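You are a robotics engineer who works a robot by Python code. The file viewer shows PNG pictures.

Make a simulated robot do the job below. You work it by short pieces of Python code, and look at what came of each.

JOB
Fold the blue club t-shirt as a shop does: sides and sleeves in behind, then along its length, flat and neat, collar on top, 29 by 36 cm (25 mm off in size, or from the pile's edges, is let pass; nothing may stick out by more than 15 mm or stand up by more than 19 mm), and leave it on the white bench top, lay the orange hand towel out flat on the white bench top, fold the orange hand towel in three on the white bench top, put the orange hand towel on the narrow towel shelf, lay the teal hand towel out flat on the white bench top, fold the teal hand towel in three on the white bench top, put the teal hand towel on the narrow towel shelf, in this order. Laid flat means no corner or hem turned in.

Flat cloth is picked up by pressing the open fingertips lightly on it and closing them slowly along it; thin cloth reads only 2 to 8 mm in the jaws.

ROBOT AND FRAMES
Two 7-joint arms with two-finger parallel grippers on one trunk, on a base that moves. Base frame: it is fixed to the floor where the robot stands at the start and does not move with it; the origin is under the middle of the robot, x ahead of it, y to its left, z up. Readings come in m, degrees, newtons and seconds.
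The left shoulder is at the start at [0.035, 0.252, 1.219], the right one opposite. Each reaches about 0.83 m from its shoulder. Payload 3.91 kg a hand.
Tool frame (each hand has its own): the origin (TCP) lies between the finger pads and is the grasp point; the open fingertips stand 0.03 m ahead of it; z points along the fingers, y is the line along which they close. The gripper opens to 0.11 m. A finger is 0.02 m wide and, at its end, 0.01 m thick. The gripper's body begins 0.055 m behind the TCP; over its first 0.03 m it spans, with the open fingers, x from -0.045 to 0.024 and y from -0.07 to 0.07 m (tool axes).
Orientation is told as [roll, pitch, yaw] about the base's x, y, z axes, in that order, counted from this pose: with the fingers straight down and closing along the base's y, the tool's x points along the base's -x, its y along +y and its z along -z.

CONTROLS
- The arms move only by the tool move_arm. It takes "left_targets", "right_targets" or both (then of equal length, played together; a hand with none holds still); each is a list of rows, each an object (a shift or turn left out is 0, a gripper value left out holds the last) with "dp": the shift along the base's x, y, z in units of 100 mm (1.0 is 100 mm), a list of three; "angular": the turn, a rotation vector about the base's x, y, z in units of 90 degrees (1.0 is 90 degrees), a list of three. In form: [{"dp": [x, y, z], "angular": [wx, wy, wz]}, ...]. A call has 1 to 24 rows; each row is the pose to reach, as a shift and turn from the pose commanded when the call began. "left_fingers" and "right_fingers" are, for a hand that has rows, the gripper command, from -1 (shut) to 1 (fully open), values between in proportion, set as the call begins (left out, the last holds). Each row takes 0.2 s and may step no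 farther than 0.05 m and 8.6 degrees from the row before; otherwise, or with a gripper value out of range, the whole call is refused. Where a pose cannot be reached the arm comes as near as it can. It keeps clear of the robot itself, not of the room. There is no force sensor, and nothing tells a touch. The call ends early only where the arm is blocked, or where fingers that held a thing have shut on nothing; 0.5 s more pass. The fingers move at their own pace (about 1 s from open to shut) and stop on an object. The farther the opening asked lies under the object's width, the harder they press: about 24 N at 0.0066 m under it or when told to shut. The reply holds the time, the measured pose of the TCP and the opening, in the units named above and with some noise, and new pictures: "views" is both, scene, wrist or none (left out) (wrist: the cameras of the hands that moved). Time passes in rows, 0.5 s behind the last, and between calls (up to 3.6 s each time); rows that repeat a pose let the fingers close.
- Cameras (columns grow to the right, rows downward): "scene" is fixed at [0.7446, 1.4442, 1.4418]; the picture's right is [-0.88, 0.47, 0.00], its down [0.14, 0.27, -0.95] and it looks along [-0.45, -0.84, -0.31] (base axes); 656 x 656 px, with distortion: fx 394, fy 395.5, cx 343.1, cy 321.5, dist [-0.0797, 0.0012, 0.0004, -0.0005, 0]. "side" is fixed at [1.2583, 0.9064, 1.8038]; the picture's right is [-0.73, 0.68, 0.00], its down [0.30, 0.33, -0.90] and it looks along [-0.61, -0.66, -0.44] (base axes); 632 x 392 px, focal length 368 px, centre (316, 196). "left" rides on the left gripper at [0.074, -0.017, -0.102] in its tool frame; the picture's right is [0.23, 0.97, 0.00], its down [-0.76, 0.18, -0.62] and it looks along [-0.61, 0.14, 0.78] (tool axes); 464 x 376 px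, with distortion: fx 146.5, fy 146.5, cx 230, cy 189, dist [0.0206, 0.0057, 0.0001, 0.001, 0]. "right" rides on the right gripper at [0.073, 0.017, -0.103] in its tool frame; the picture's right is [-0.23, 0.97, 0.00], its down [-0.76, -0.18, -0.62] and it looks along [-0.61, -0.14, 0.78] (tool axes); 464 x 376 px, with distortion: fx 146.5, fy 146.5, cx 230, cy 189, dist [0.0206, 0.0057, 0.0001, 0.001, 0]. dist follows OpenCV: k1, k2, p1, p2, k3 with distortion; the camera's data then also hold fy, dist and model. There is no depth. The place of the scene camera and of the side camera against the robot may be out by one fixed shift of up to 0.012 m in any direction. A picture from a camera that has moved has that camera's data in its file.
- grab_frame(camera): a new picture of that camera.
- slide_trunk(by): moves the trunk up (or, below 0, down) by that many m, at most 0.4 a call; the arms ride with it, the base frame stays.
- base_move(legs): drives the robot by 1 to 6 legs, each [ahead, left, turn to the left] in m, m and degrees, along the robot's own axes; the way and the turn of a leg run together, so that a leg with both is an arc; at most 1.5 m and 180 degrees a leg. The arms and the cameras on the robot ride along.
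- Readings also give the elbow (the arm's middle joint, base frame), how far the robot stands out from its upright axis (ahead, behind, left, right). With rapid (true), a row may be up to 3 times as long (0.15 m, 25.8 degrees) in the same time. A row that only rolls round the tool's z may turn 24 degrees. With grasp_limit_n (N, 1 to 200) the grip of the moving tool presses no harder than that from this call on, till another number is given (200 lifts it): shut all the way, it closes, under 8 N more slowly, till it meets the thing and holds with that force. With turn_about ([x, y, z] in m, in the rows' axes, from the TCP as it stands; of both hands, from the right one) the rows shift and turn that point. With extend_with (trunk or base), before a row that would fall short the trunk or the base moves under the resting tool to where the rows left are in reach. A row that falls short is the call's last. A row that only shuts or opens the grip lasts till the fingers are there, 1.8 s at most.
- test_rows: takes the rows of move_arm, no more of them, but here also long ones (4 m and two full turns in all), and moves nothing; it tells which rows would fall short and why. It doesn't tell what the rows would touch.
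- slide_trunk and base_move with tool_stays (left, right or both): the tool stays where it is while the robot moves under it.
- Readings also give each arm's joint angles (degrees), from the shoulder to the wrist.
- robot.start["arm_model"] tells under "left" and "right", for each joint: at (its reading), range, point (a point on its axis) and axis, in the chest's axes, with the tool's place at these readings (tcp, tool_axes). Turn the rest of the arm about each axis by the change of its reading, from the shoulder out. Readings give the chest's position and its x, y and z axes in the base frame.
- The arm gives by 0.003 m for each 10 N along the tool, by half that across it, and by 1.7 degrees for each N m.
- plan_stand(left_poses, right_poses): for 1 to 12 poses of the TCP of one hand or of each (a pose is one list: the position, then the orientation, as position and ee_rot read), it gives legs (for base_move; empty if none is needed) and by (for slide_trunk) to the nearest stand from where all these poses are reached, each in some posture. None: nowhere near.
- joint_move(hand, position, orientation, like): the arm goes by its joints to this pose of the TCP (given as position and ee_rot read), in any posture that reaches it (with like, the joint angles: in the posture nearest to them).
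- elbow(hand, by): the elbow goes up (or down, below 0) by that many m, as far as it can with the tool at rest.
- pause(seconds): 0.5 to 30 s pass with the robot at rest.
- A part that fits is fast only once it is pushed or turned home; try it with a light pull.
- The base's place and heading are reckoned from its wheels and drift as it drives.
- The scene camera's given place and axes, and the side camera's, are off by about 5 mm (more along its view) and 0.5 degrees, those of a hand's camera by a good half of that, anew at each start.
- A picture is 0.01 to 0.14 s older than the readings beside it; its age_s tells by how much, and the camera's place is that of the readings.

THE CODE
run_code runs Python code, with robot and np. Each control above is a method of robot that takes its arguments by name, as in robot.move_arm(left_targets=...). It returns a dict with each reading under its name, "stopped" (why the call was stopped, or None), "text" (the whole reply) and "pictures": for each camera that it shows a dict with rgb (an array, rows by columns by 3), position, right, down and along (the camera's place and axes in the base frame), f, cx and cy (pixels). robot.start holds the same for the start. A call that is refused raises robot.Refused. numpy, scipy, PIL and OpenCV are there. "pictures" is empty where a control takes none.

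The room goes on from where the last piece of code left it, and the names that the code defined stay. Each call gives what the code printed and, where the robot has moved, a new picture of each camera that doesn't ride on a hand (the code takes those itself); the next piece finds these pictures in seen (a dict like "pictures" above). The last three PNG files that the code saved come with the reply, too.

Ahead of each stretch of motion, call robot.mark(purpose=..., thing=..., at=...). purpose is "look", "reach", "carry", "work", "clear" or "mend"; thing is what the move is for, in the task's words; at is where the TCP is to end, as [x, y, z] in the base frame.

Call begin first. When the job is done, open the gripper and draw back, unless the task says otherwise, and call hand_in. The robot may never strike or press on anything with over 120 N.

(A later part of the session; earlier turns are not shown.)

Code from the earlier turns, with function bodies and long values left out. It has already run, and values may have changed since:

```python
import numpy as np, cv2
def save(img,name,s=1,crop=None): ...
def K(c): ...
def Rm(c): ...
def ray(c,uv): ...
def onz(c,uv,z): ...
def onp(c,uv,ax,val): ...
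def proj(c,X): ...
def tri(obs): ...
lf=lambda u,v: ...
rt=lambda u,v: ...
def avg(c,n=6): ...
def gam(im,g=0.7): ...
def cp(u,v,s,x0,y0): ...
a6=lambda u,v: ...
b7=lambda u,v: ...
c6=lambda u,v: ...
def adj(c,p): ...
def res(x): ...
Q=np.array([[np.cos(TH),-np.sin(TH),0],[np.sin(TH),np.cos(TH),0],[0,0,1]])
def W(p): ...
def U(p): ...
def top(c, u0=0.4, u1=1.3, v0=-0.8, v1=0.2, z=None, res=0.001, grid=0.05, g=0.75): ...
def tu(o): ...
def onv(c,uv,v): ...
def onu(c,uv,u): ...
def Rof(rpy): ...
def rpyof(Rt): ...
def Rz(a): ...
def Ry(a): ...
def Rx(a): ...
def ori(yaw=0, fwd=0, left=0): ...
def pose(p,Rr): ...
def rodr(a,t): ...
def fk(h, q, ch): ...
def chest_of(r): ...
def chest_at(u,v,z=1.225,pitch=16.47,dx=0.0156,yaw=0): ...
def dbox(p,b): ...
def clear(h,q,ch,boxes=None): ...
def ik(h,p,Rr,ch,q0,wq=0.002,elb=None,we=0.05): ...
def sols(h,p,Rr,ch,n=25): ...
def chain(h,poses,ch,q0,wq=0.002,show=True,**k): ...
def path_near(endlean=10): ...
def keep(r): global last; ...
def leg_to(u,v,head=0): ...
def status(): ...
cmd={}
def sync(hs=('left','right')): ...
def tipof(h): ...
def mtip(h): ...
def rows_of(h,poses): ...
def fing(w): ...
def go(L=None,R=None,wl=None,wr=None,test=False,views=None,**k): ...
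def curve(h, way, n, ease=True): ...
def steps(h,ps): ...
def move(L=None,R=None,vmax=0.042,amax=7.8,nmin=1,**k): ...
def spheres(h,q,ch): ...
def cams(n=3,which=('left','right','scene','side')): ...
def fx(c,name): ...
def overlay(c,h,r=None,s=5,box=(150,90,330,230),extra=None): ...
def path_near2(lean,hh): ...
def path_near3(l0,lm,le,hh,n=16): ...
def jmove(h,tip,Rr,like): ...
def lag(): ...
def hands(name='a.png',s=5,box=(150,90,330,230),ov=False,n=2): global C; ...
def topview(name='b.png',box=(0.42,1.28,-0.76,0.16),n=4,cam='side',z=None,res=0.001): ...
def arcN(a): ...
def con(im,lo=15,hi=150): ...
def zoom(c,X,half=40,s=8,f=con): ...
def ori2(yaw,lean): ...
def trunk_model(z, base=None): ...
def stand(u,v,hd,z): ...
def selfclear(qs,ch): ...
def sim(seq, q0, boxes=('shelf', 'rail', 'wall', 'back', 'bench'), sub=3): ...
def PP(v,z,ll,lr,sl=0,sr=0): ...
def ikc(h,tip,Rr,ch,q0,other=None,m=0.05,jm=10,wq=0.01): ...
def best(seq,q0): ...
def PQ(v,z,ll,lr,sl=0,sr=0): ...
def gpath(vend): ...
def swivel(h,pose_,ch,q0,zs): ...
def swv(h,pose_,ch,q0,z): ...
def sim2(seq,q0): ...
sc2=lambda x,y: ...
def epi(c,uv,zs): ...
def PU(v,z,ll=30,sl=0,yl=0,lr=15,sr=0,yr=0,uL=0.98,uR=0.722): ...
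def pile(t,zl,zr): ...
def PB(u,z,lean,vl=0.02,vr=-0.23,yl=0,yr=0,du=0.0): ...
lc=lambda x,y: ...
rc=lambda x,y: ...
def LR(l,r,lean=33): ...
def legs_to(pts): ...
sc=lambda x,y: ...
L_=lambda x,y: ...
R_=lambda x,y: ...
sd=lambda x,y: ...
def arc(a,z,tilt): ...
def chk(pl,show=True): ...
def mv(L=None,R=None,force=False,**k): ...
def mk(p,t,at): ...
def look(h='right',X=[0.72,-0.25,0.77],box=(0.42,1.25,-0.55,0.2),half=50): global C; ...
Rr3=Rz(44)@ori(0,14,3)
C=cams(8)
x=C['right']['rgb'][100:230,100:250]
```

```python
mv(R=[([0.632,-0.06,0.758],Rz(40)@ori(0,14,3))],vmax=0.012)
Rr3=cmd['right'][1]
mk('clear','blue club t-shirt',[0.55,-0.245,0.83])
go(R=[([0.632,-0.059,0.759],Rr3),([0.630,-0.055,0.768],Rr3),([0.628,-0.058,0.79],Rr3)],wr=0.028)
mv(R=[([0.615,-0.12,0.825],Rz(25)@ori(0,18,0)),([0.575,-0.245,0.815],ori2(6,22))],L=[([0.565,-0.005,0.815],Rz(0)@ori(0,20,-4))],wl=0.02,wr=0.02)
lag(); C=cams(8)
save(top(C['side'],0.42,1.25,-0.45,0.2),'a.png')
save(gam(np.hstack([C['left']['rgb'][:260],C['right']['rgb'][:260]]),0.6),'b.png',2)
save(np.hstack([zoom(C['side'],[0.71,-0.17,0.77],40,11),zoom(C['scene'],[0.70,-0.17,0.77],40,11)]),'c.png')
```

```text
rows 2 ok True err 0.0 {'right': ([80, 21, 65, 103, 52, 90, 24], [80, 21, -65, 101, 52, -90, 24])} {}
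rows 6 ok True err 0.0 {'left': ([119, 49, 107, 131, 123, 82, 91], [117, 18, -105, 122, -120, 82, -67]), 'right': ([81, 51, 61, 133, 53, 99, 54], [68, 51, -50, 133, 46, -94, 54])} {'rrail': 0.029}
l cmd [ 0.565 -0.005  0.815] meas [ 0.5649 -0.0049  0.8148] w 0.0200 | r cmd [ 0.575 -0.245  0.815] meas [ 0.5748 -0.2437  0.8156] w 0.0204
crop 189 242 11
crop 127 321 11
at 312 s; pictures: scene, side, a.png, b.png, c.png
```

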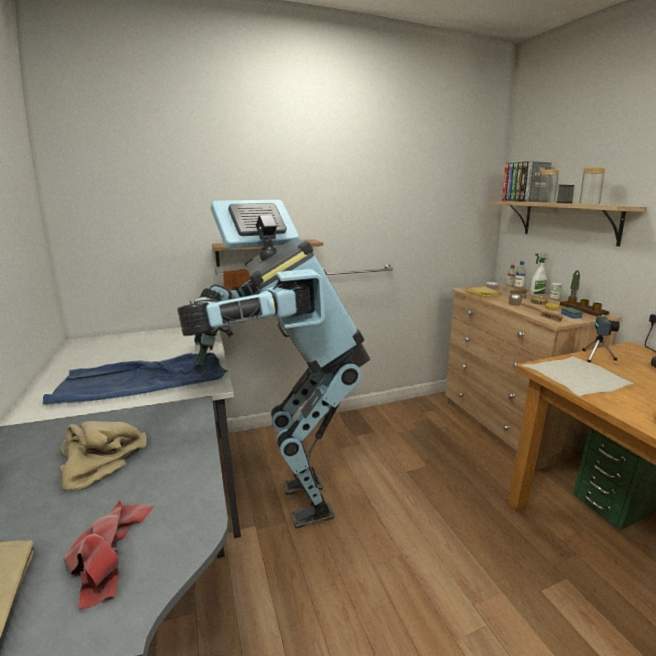

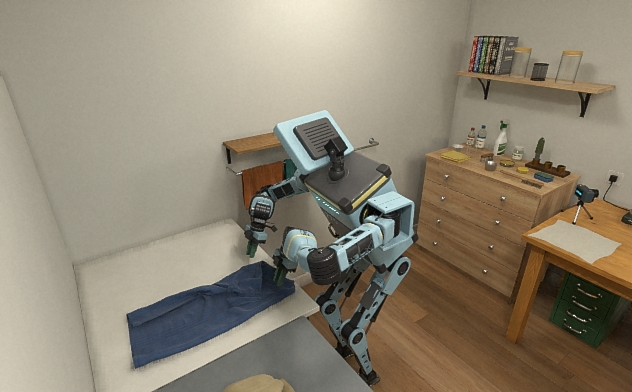

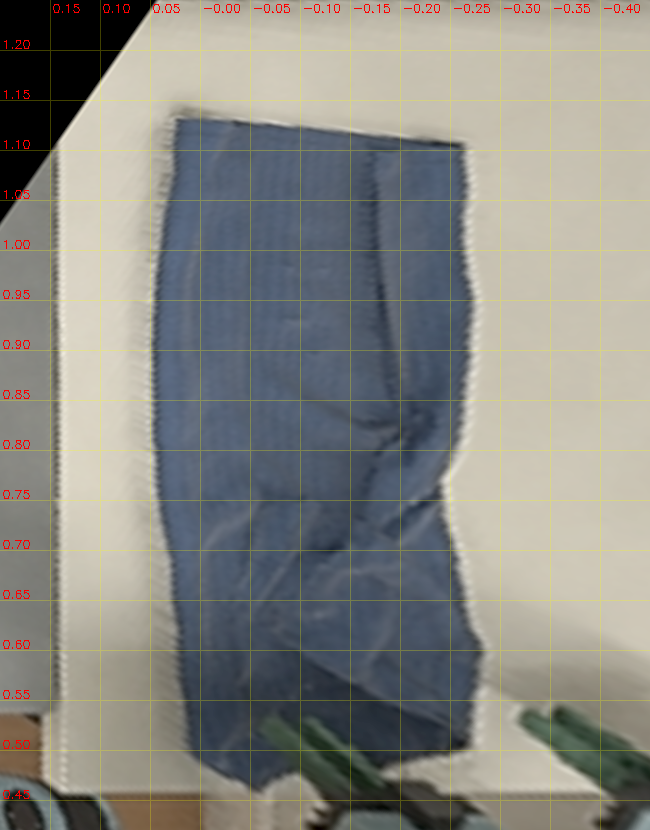

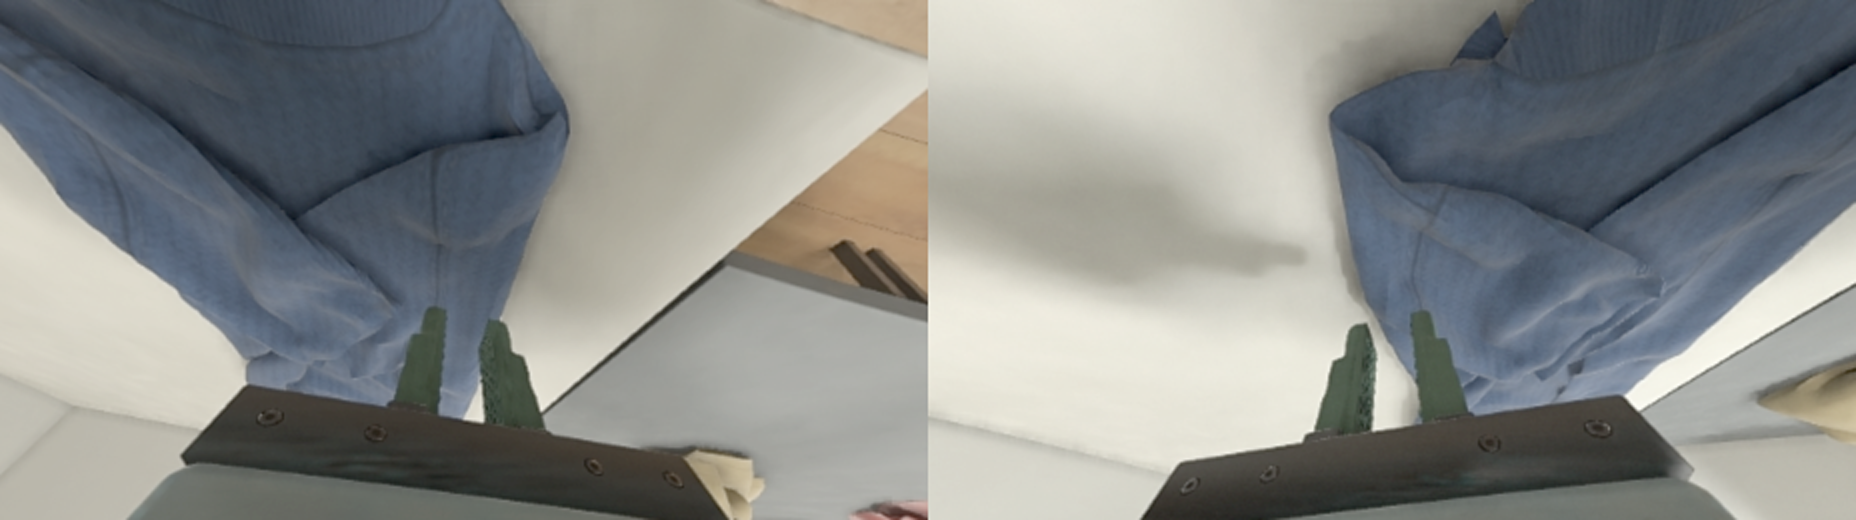

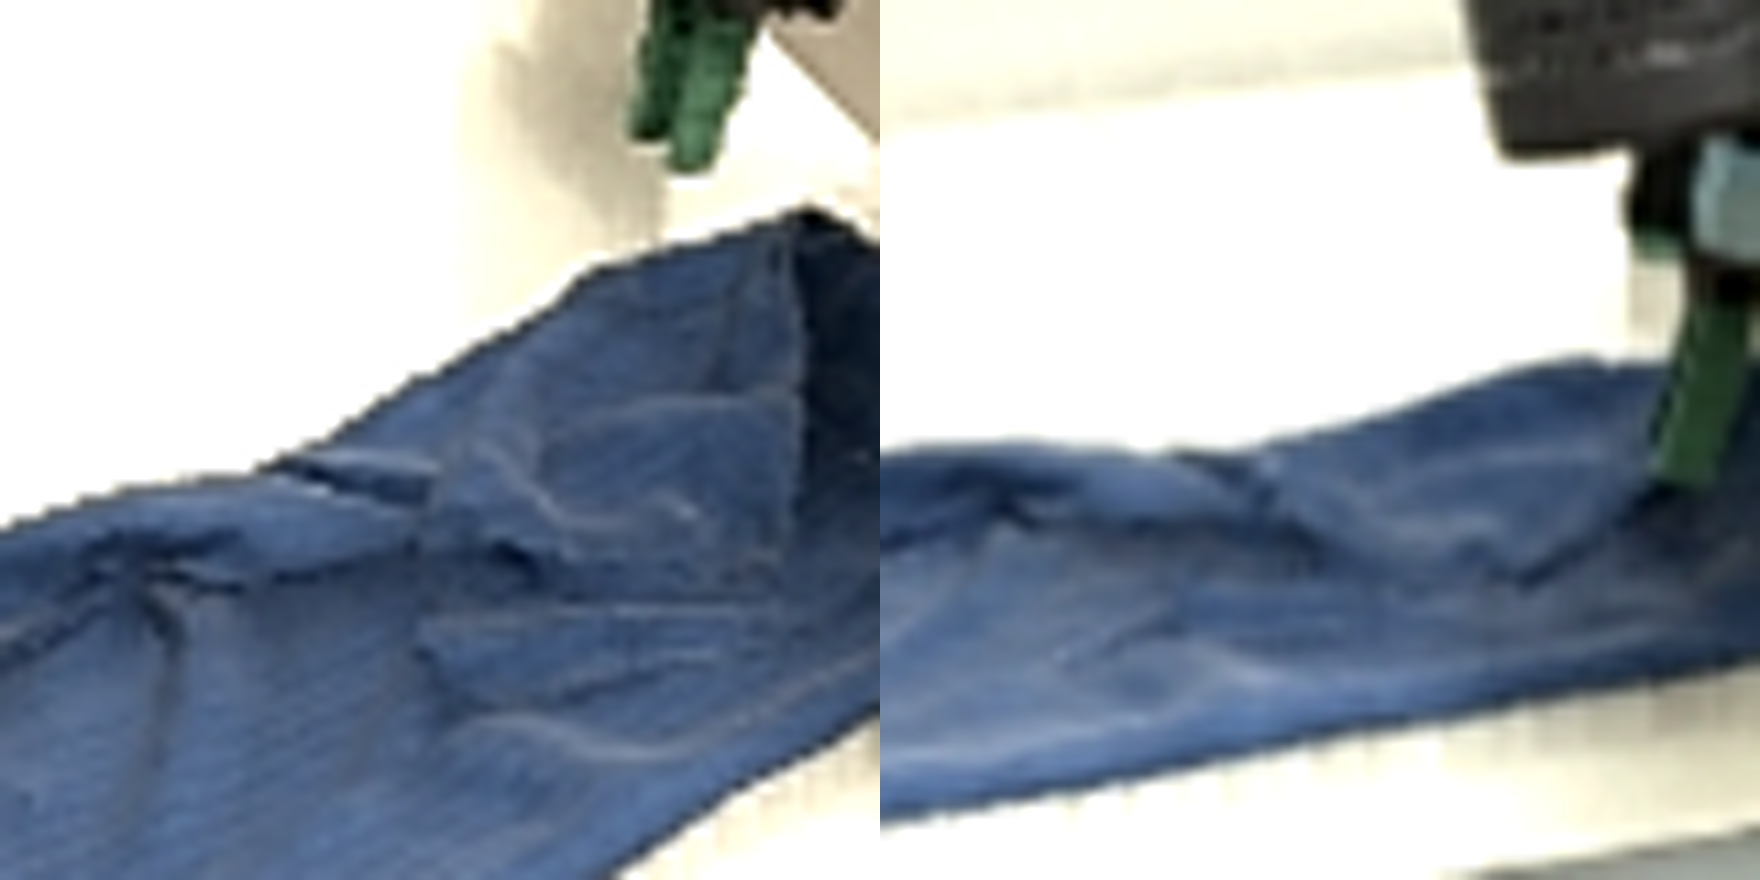

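```python
save(np.hstack([top(C['left'],0.42,0.80,-0.30,0.08,z=0.745,res=0.00045,g=0.55),top(C['right'],0.42,0.80,-0.32,0.06,z=0.745,res=0.00045,g=0.55)]),'a.png')
save(con(gam(C['right']['rgb'][0:200,170:464],0.6)),'b.png',5)
def T2(l,r): 
    X,e=tu([(C['left'],cp(l[0],l[1],2,0,0)),(C['right'],cp(r[0]-928,r[1],2,0,0))]); return X,e
print('A right',T2((398,310),(1661,283)))
print('cross',T2((297,217),(1588,230)))
```

```text
A right (array([ 0.6307, -0.0502,  0.7563]), [0.0027, 0.0027])
cross (array([ 0.5812, -0.119 ,  0.7485]), [0.003, 0.003])
at 312 s; pictures: a.png, b.png
```

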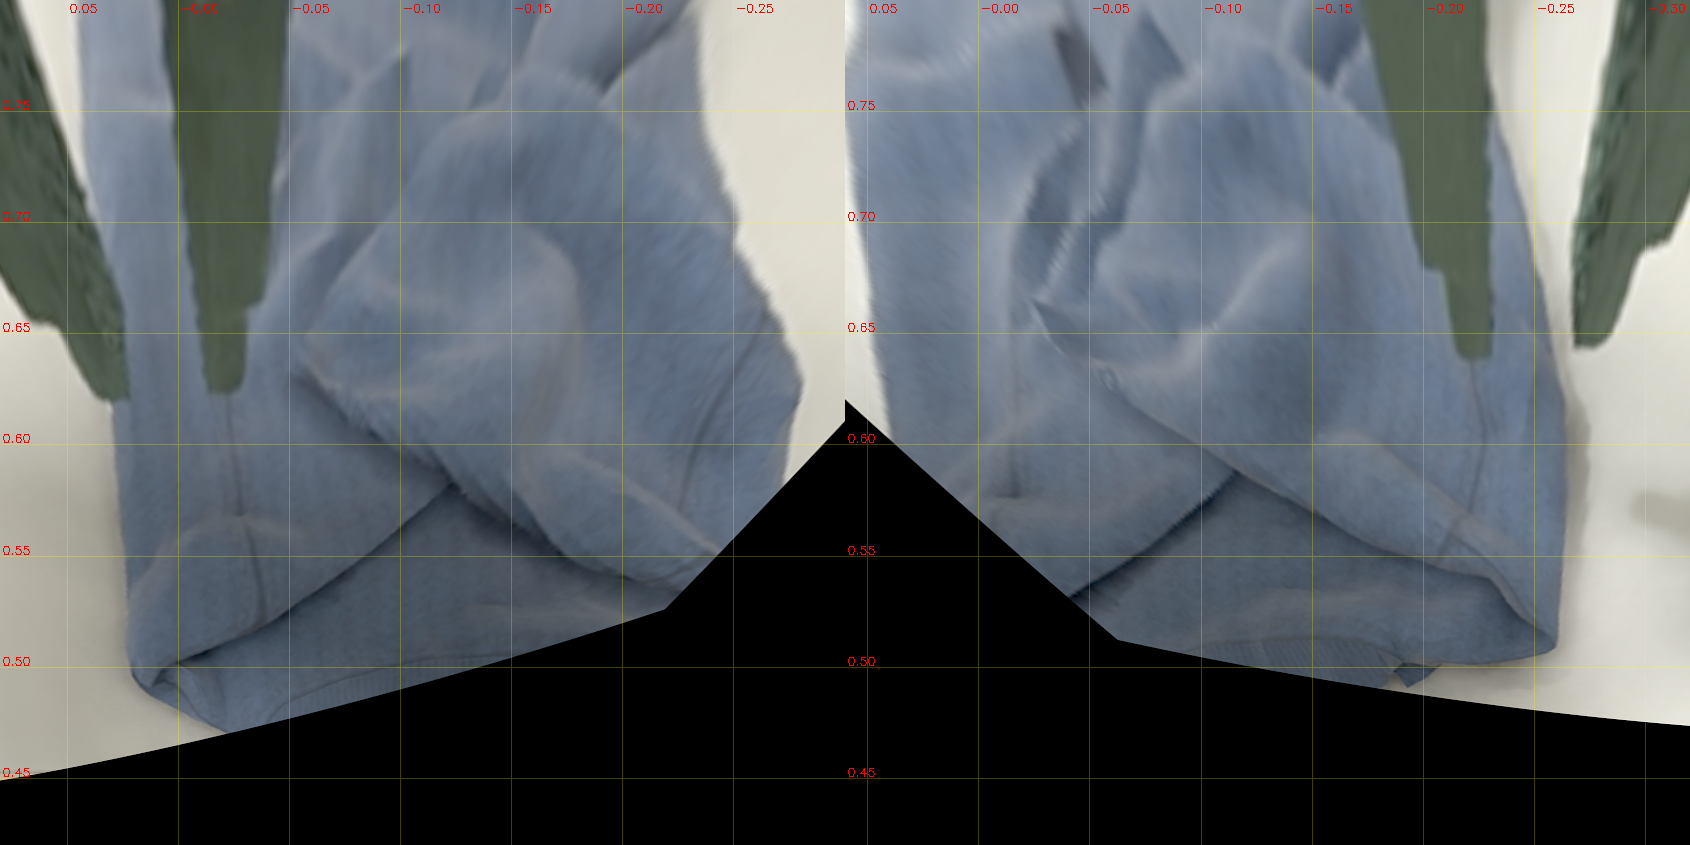

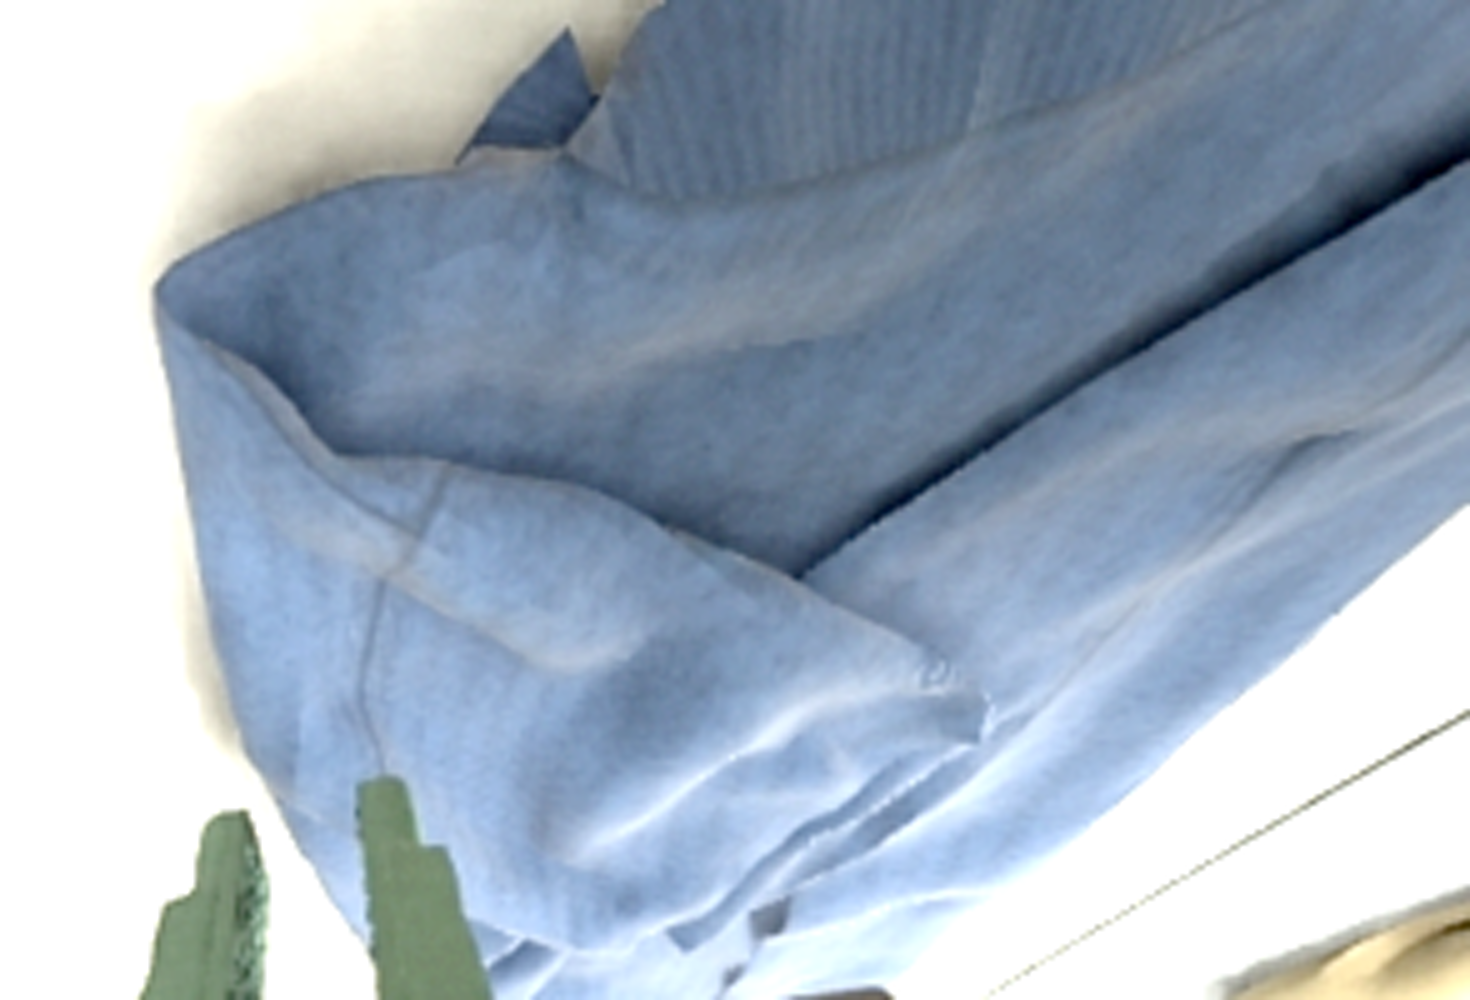

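```python
RL=ori2(0,18); RR=ori2(3,18)
mk('work','blue club t-shirt',[0.52,-0.215,0.78])
r=mv(L=[([0.565,-0.005,0.775],RL),([0.565,-0.005,0.7445],RL)],R=[([0.578,-0.235,0.778],RR),([0.578,-0.235,0.748],RR)],vmax=0.022); lag()
pl=move(L=[([0.545,0.014,0.7445],ori2(-6,18))],R=[([0.532,-0.214,0.748],ori2(-3,18))],plan=True,vmax=0.012); 
if chk(pl): go(pl['left'],pl['right'])
lag(); C=cams(6)
save(top(C['side'],0.42,1.25,-0.45,0.2),'a.png')
save(gam(np.hstack([C['left']['rgb'][:260],C['right']['rgb'][:260]]),0.6),'b.png',2)
save(np.hstack([zoom(C['side'],[0.74,-0.17,0.77],40,11),zoom(C['scene'],[0.74,-0.17,0.77],40,11)]),'c.png')
```

```text
rows 4 ok True err 0.0 {'left': ([116, 17, 110, 120, 125, 81, 69], [111, 14, -110, 114, -125, 79, -69]), 'right': ([68, 49, 56, 131, 45, 94, 56], [64, 47, -56, 125, 41, -90, 55])} {'rrail': 0.037}
l cmd [ 0.565  -0.005   0.7445] meas [ 0.5654 -0.0048  0.7449] w 0.0200 | r cmd [ 0.578 -0.235  0.748] meas [ 0.578  -0.2347  0.7486] w 0.0204
rows 6 ok True err 0.0 {'left': ([111, 18, 112, 120, 127, 79, 71], [111, 18, -112, 120, -127, 78, -71]), 'right': ([63, 46, 57, 133, 40, 98, 67], [60, 45, -57, 133, 34, -98, 67])} {}
l cmd [0.545  0.014  0.7445] meas [0.5458 0.0135 0.7452] w 0.0200 | r cmd [ 0.532 -0.214  0.748] meas [ 0.5322 -0.2132  0.7491] w 0.0204
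crop 182 245 11
crop 118 322 11
at 315 s; pictures: scene, side, a.png, b.png, c.png
```

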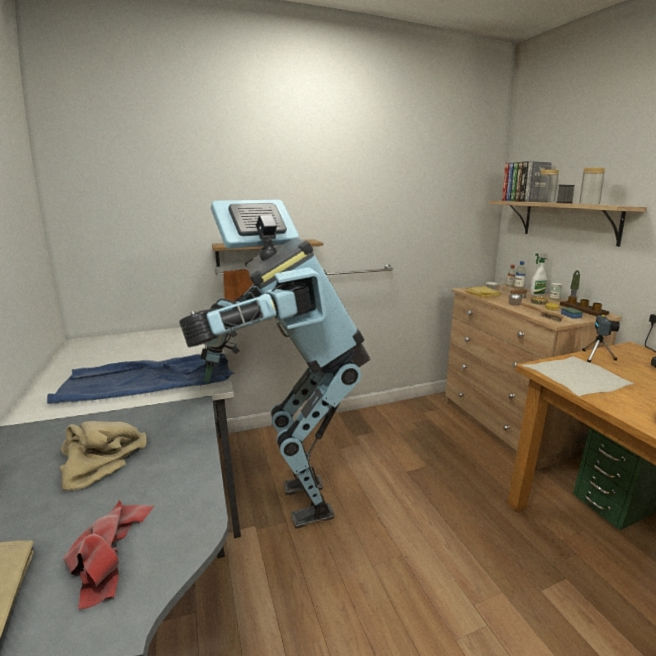

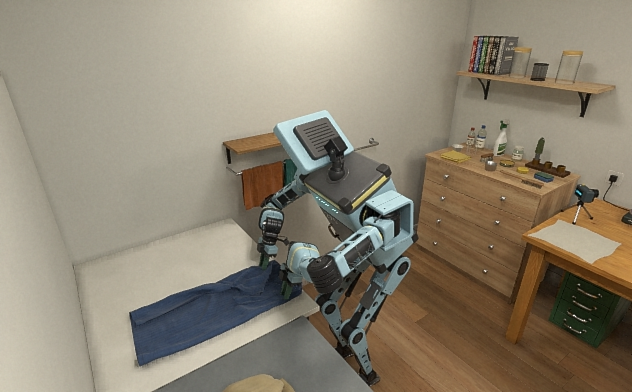

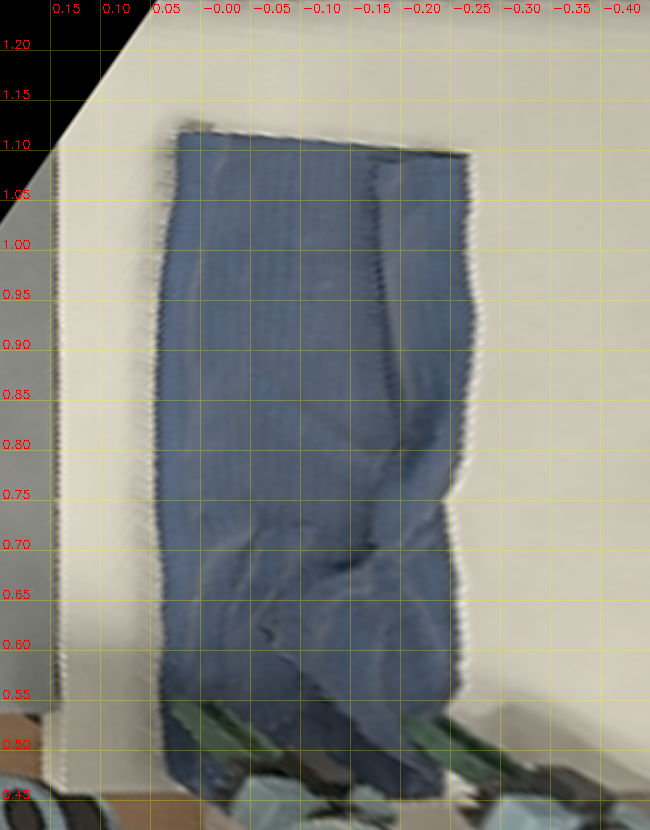

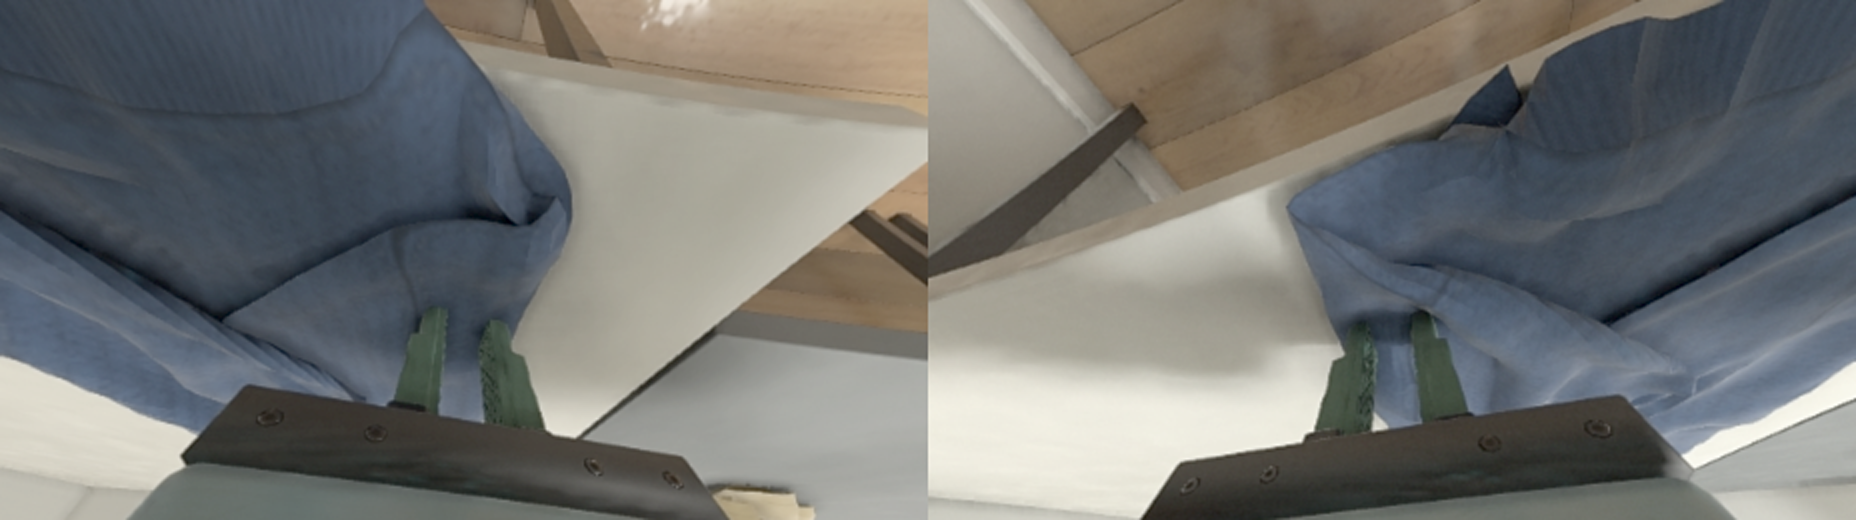

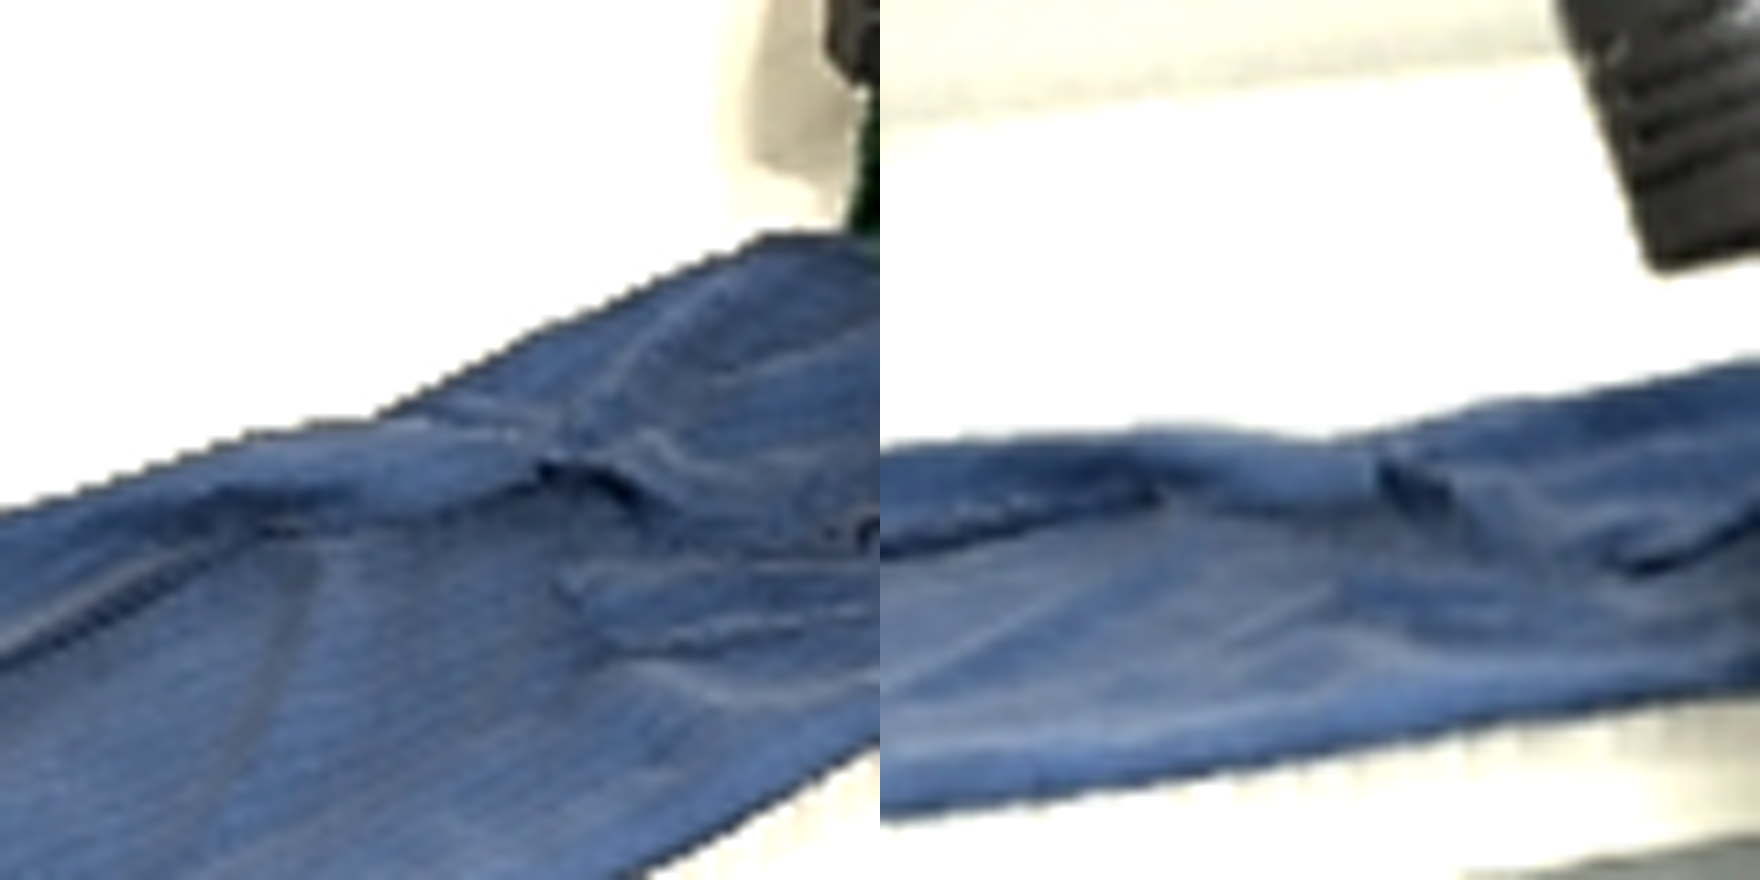

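```python
mk('reach','blue club t-shirt',[0.65,-0.235,0.85])
mv(L=[([0.55,0.016,0.785],ori2(-5,18)),([0.66,0.035,0.82],ori2(0,16))],R=[([0.54,-0.215,0.79],ori2(-2,20)),([0.66,-0.235,0.82],ori2(0,16))],wl=0.036,wr=0.036)
lag(); C=cams(8)
save(np.hstack([top(C['left'],0.52,0.92,-0.30,0.08,z=0.748,res=0.00045,g=0.55),top(C['right'],0.52,0.92,-0.32,0.06,z=0.748,res=0.00045,g=0.55)]),'a.png')
save(con(gam(np.hstack([C['left']['rgb'][:230],C['right']['rgb'][:230]]),0.6)),'b.png',2)
save(np.hstack([zoom(C['side'],[0.66,-0.12,0.76],55,8),zoom(C['scene'],[0.66,-0.12,0.76],55,8)]),'c.png')
```

```text
rows 6 ok True err 0.0 {'left': ([119, 23, 110, 123, 124, 81, 90], [119, 23, -104, 106, -110, 76, -90]), 'right': ([77, 45, 55, 136, 49, 103, 67], [77, 38, -50, 111, 49, -100, 50])} {}
l cmd [0.66  0.035 0.82 ] meas [0.6604 0.0354 0.82  ] w 0.0359 | r cmd [ 0.66  -0.235  0.82 ] meas [ 0.6597 -0.2343  0.8205] w 0.0363
crop 190 231 8
crop 122 312 8
at 317 s; pictures: scene, side, a.png, b.png, c.png
```

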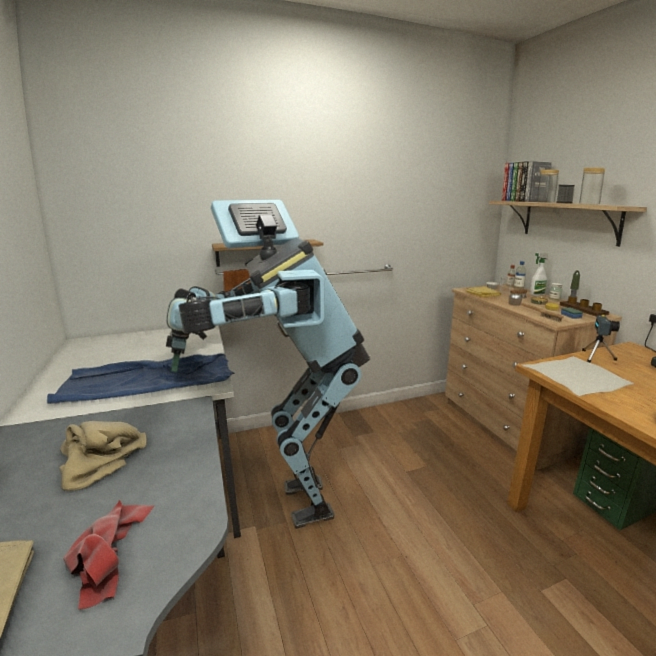

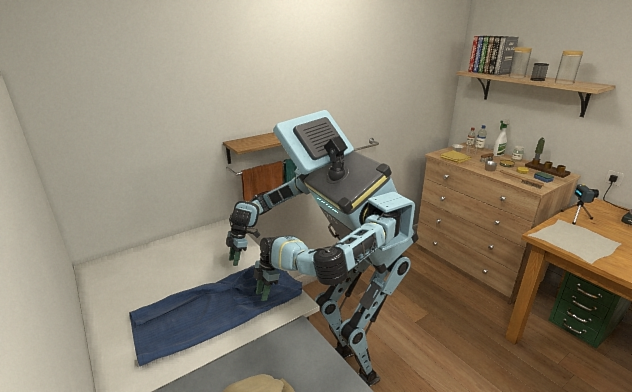

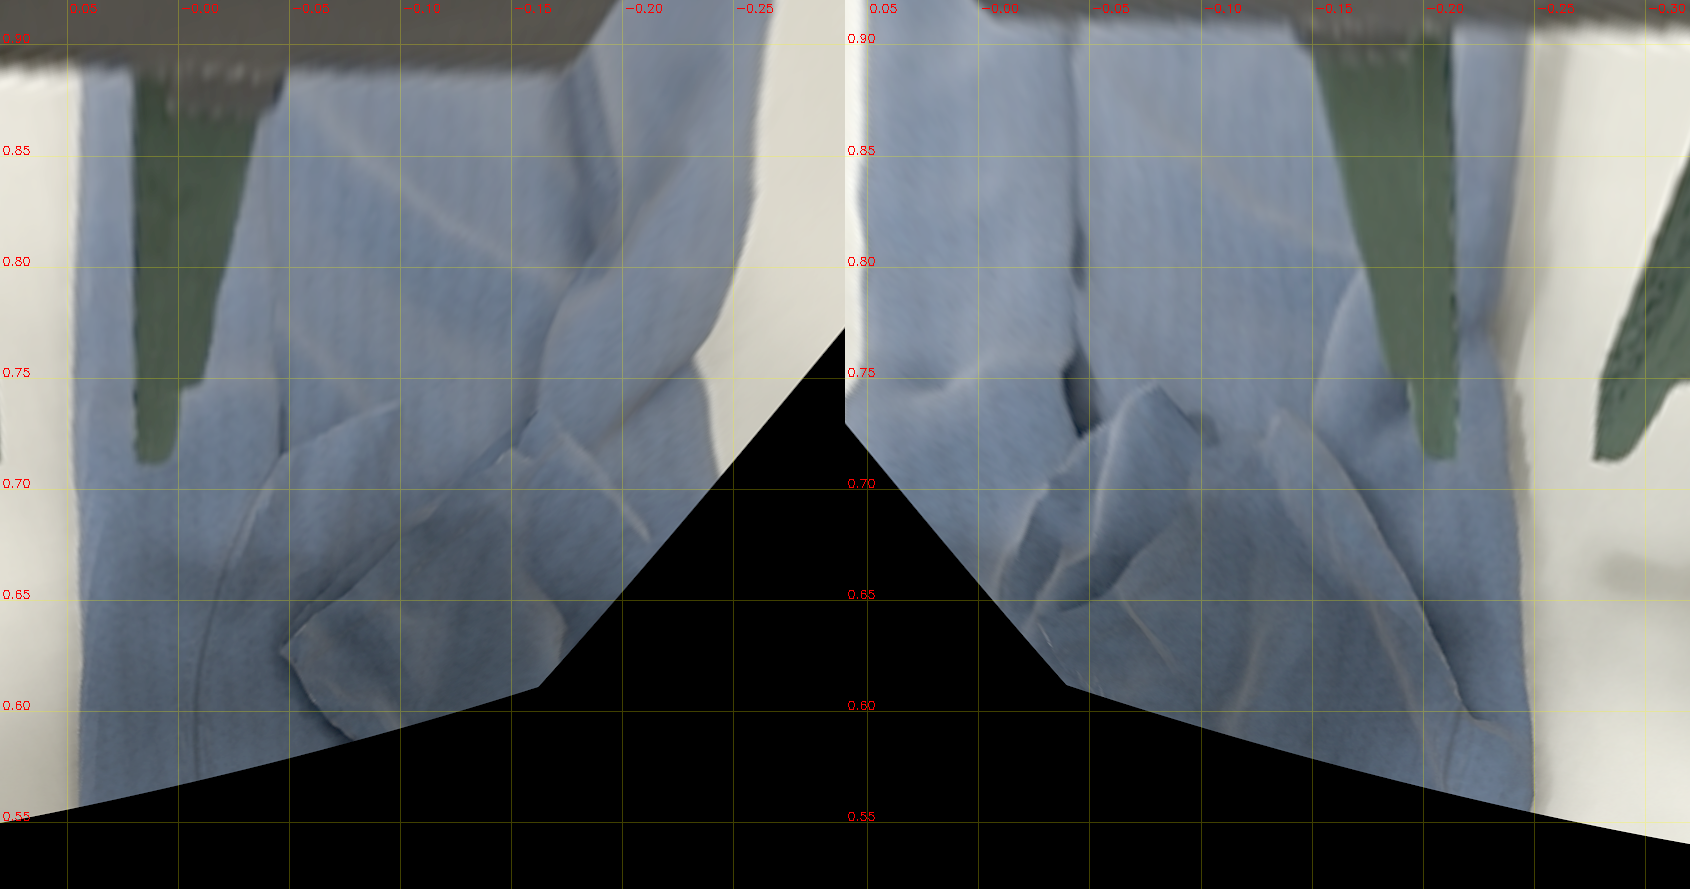

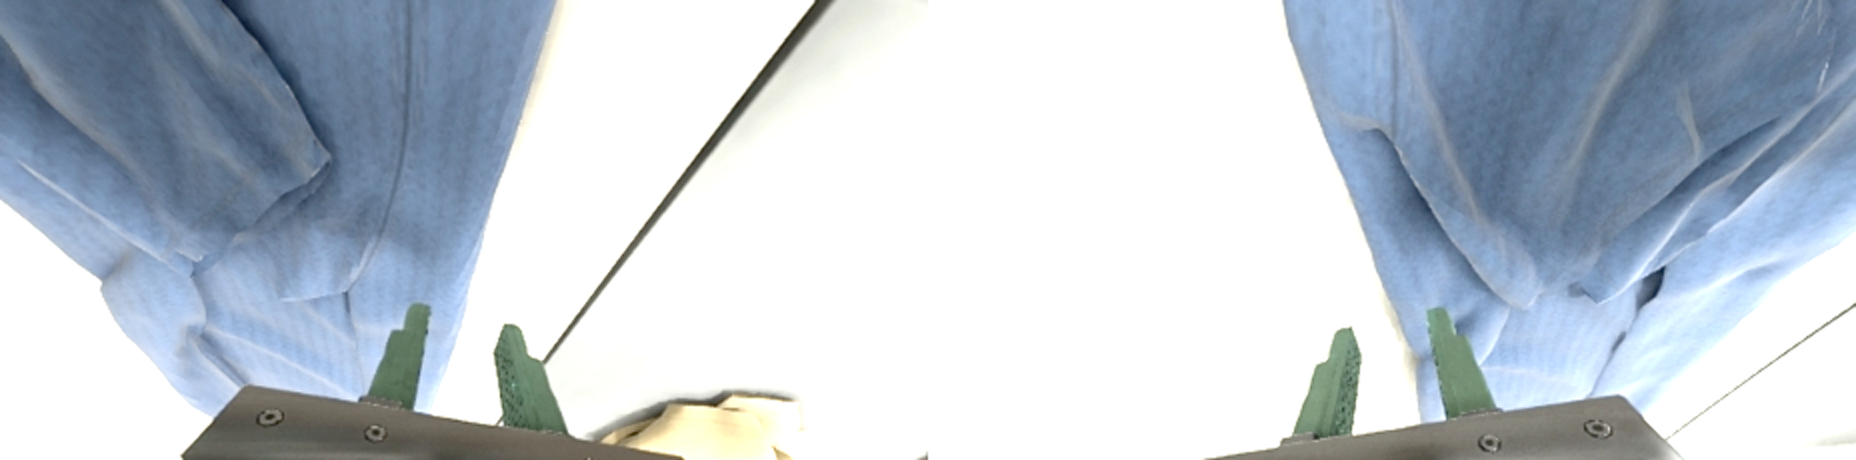

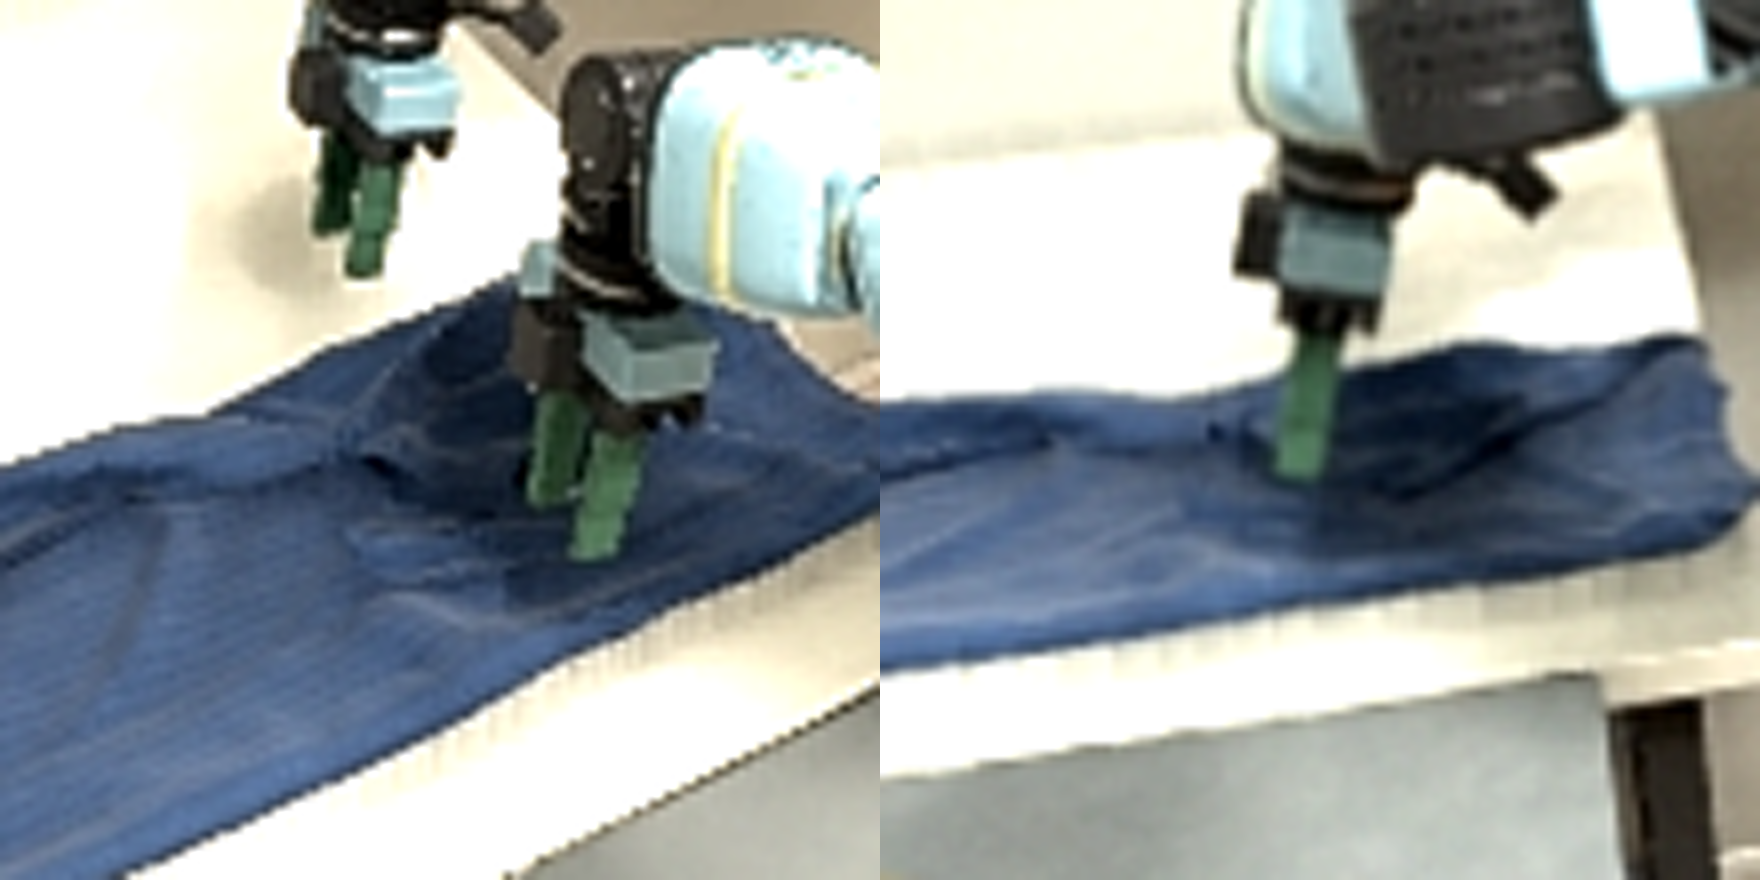

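```python
from scipy.ndimage import gaussian_filter, uniform_filter, median_filter
def sweep(views,u0,u1,v0,v1,zs=np.arange(0.736,0.80,0.001),res=0.001,sig=7,hp=4,pairs=None):
    us=np.arange(u1,u0,-res); vs=np.arange(v1,v0,-res); UU,VV=np.meshgrid(us,vs,indexing='ij')
    G=[]
    for c in views:
        x=c['rgb'].astype(np.float32); g=np.log(x.mean(2)+8)
        blue=((x[...,2]>x[...,0]*1.12)&(x[...,2]>x[...,1]*1.04)).astype(np.float32)
        G.append((g,cv2.erode(blue,np.ones((3,3)))))
    S=[];Wt=[]
    for z in zs:
        X=np.stack([UU.ravel(),VV.ravel(),np.full(UU.size,z)],1)@Q.T; I=[];M=[]
        for c,(g,b) in zip(views,G):
            uv=proj(c,X).reshape(len(us),len(vs),2).astype(np.float32)
            a=cv2.remap(g,uv[...,0],uv[...,1],cv2.INTER_CUBIC); m=cv2.remap(b,uv[...,0],uv[...,1],cv2.INTER_NEAREST)
            a=cv2.GaussianBlur(a,(0,0),0.9)
            a=(a-cv2.GaussianBlur(a*m,(0,0),hp)/(cv2.GaussianBlur(m,(0,0),hp)+1e-4))*m
            a=a/(np.sqrt(cv2.GaussianBlur(a*a,(0,0),hp*1.5))+0.004); I.append(a); M.append(m)
        s=0;w=0
        for i,j in (pairs or [(i,j) for i in range(len(views)) for j in range(i)]):
            m=M[i]*M[j]; B=lambda x:cv2.GaussianBlur(x,(0,0),sig)
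            ww=B(m); s=s+ww*B(I[i]*I[j])/np.sqrt(B(I[i]**2*m)*B(I[j]**2*m)+1e-6); w=w+ww
        S.append(s/(w+0.15)); Wt.append(w)
    S=np.array(S); S=gaussian_filter(S,(0.7,0,0)); k=S.argmax(0)
    return us,vs,zs[k],S.max(0)
def showh(us,vs,Z,Sc,thr=0.25,lo=0.738,hi=0.788,s=2,step=0.025):
    im=cv2.applyColorMap((np.clip((Z-lo)/(hi-lo),0,1)*255).astype(np.uint8),cv2.COLORMAP_TURBO)[...,::-1].copy(); im[Sc<thr]=60
    im=cv2.resize(im,None,fx=s,fy=s,interpolation=cv2.INTER_NEAREST)
    for u in np.arange(np.ceil(us[-1]/step)*step,us[0],step):
        i=int(np.argmin(abs(us-u)))
        cv2.putText(im,'%.3f'%u,(0,i*s+4),0,0.38,(255,255,255),1)
        for v in np.arange(np.ceil(vs[-1]/step)*step,vs[0]-0.02,step):
            j=int(np.argmin(abs(vs-v)))
            if Sc[i,j]>=thr: cv2.putText(im,'%d'%round((Z[i,j]-0.738)*1000),(j*s-8,i*s+4),0,0.42,(0,0,0),1)
    for v in np.arange(np.ceil(vs[-1]/0.05)*0.05,vs[0],0.05): cv2.putText(im,'%.2f'%v,(int(np.argmin(abs(vs-v)))*s-16,10),0,0.38,(255,255,255),1)
    return im
C=cams(12,('left','right')); V=[C['left'],C['right']]
us,vs,Z,Sc=sweep(V,0.56,0.92,-0.28,0.07)
save(showh(us,vs,Z,Sc,s=3),'a.png')
def T2(l,r): return tu([(C['left'],cp(l[0],l[1],2,0,0)),(C['right'],cp(r[0]-928,r[1],2,0,0))])
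print(T2((197,262),(1537,292)),T2((193,276),(1527,308)),T2((283,299),(1600,302)),T2((349,292),(1650,274)))
```

```text
(array([ 0.7071, -0.1372,  0.7615]), [0.0005, 0.0005]) (array([ 0.718 , -0.1432,  0.7642]), [0.0005, 0.0005]) (array([ 0.7282, -0.0903,  0.7609]), [0.0026, 0.0026]) (array([ 0.7281, -0.048 ,  0.741 ]), [0.0047, 0.0047])
at 317 s; pictures: a.png
```

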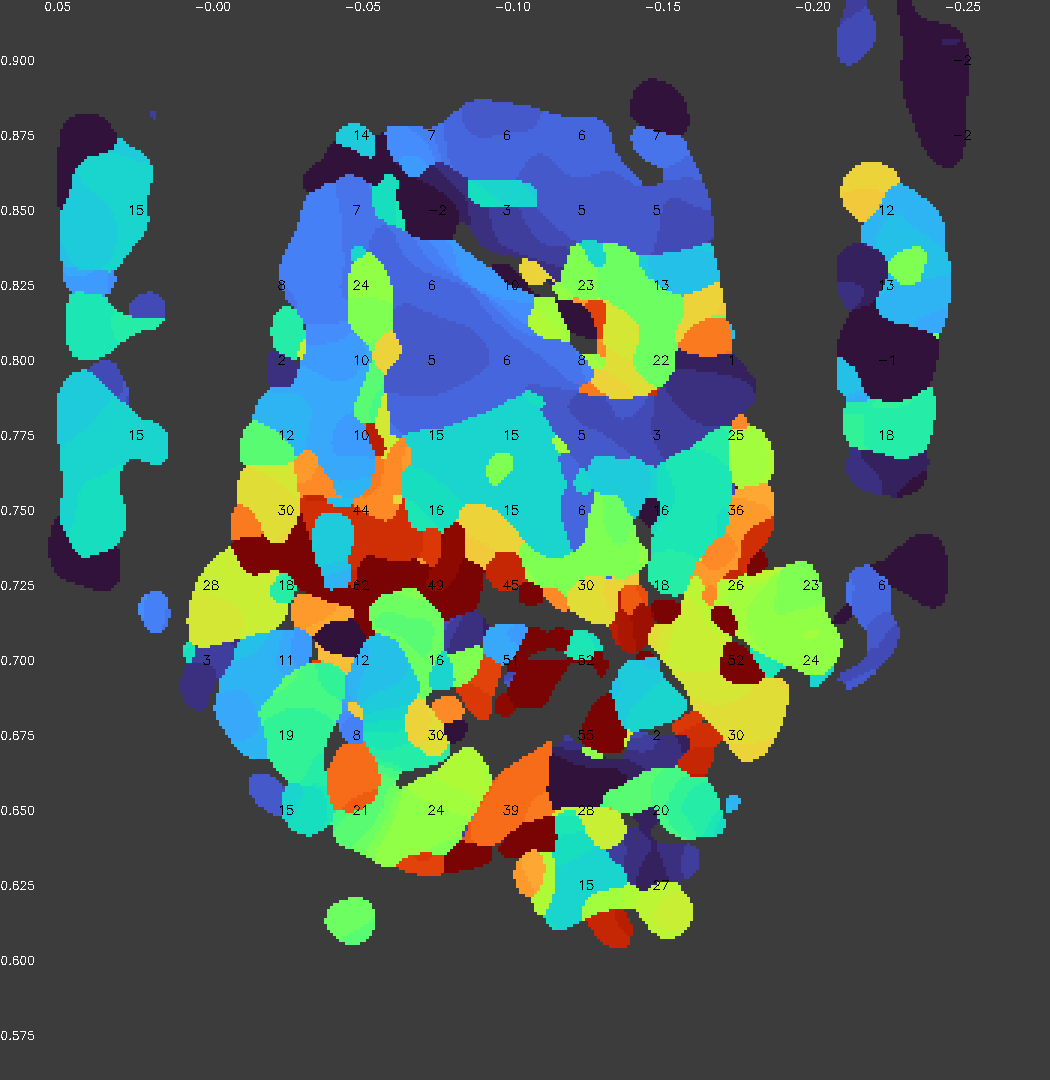

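```python
RL=Rz(0)@ori(0,14,-6); RR=Rz(0)@ori(0,14,4)
mk('reach','blue club t-shirt',[0.60,-0.243,0.776])
V0=C
mv(L=[([0.625,0.042,0.78],RL),([0.622,0.041,0.743],RL)],R=[([0.61,-0.244,0.785],RR),([0.606,-0.243,0.747],RR)],vmax=0.028); lag()
hands('a.png',s=5,box=(140,70,320,220))
```

```text
rows 5 ok True err 0.0 {'left': ([118, 28, 108, 112, 120, 75, 87], [111, 27, -108, 110, -120, 67, -84]), 'right': ([74, 44, 50, 119, 51, 100, 52], [64, 44, -50, 117, 47, -90, 51])} {}
l cmd [0.622 0.041 0.743] meas [0.6226 0.0418 0.7433] w 0.0359 | r cmd [ 0.606 -0.243  0.747] meas [ 0.6057 -0.2424  0.7471] w 0.0363
at 318 s; pictures: scene, side, a.png
```

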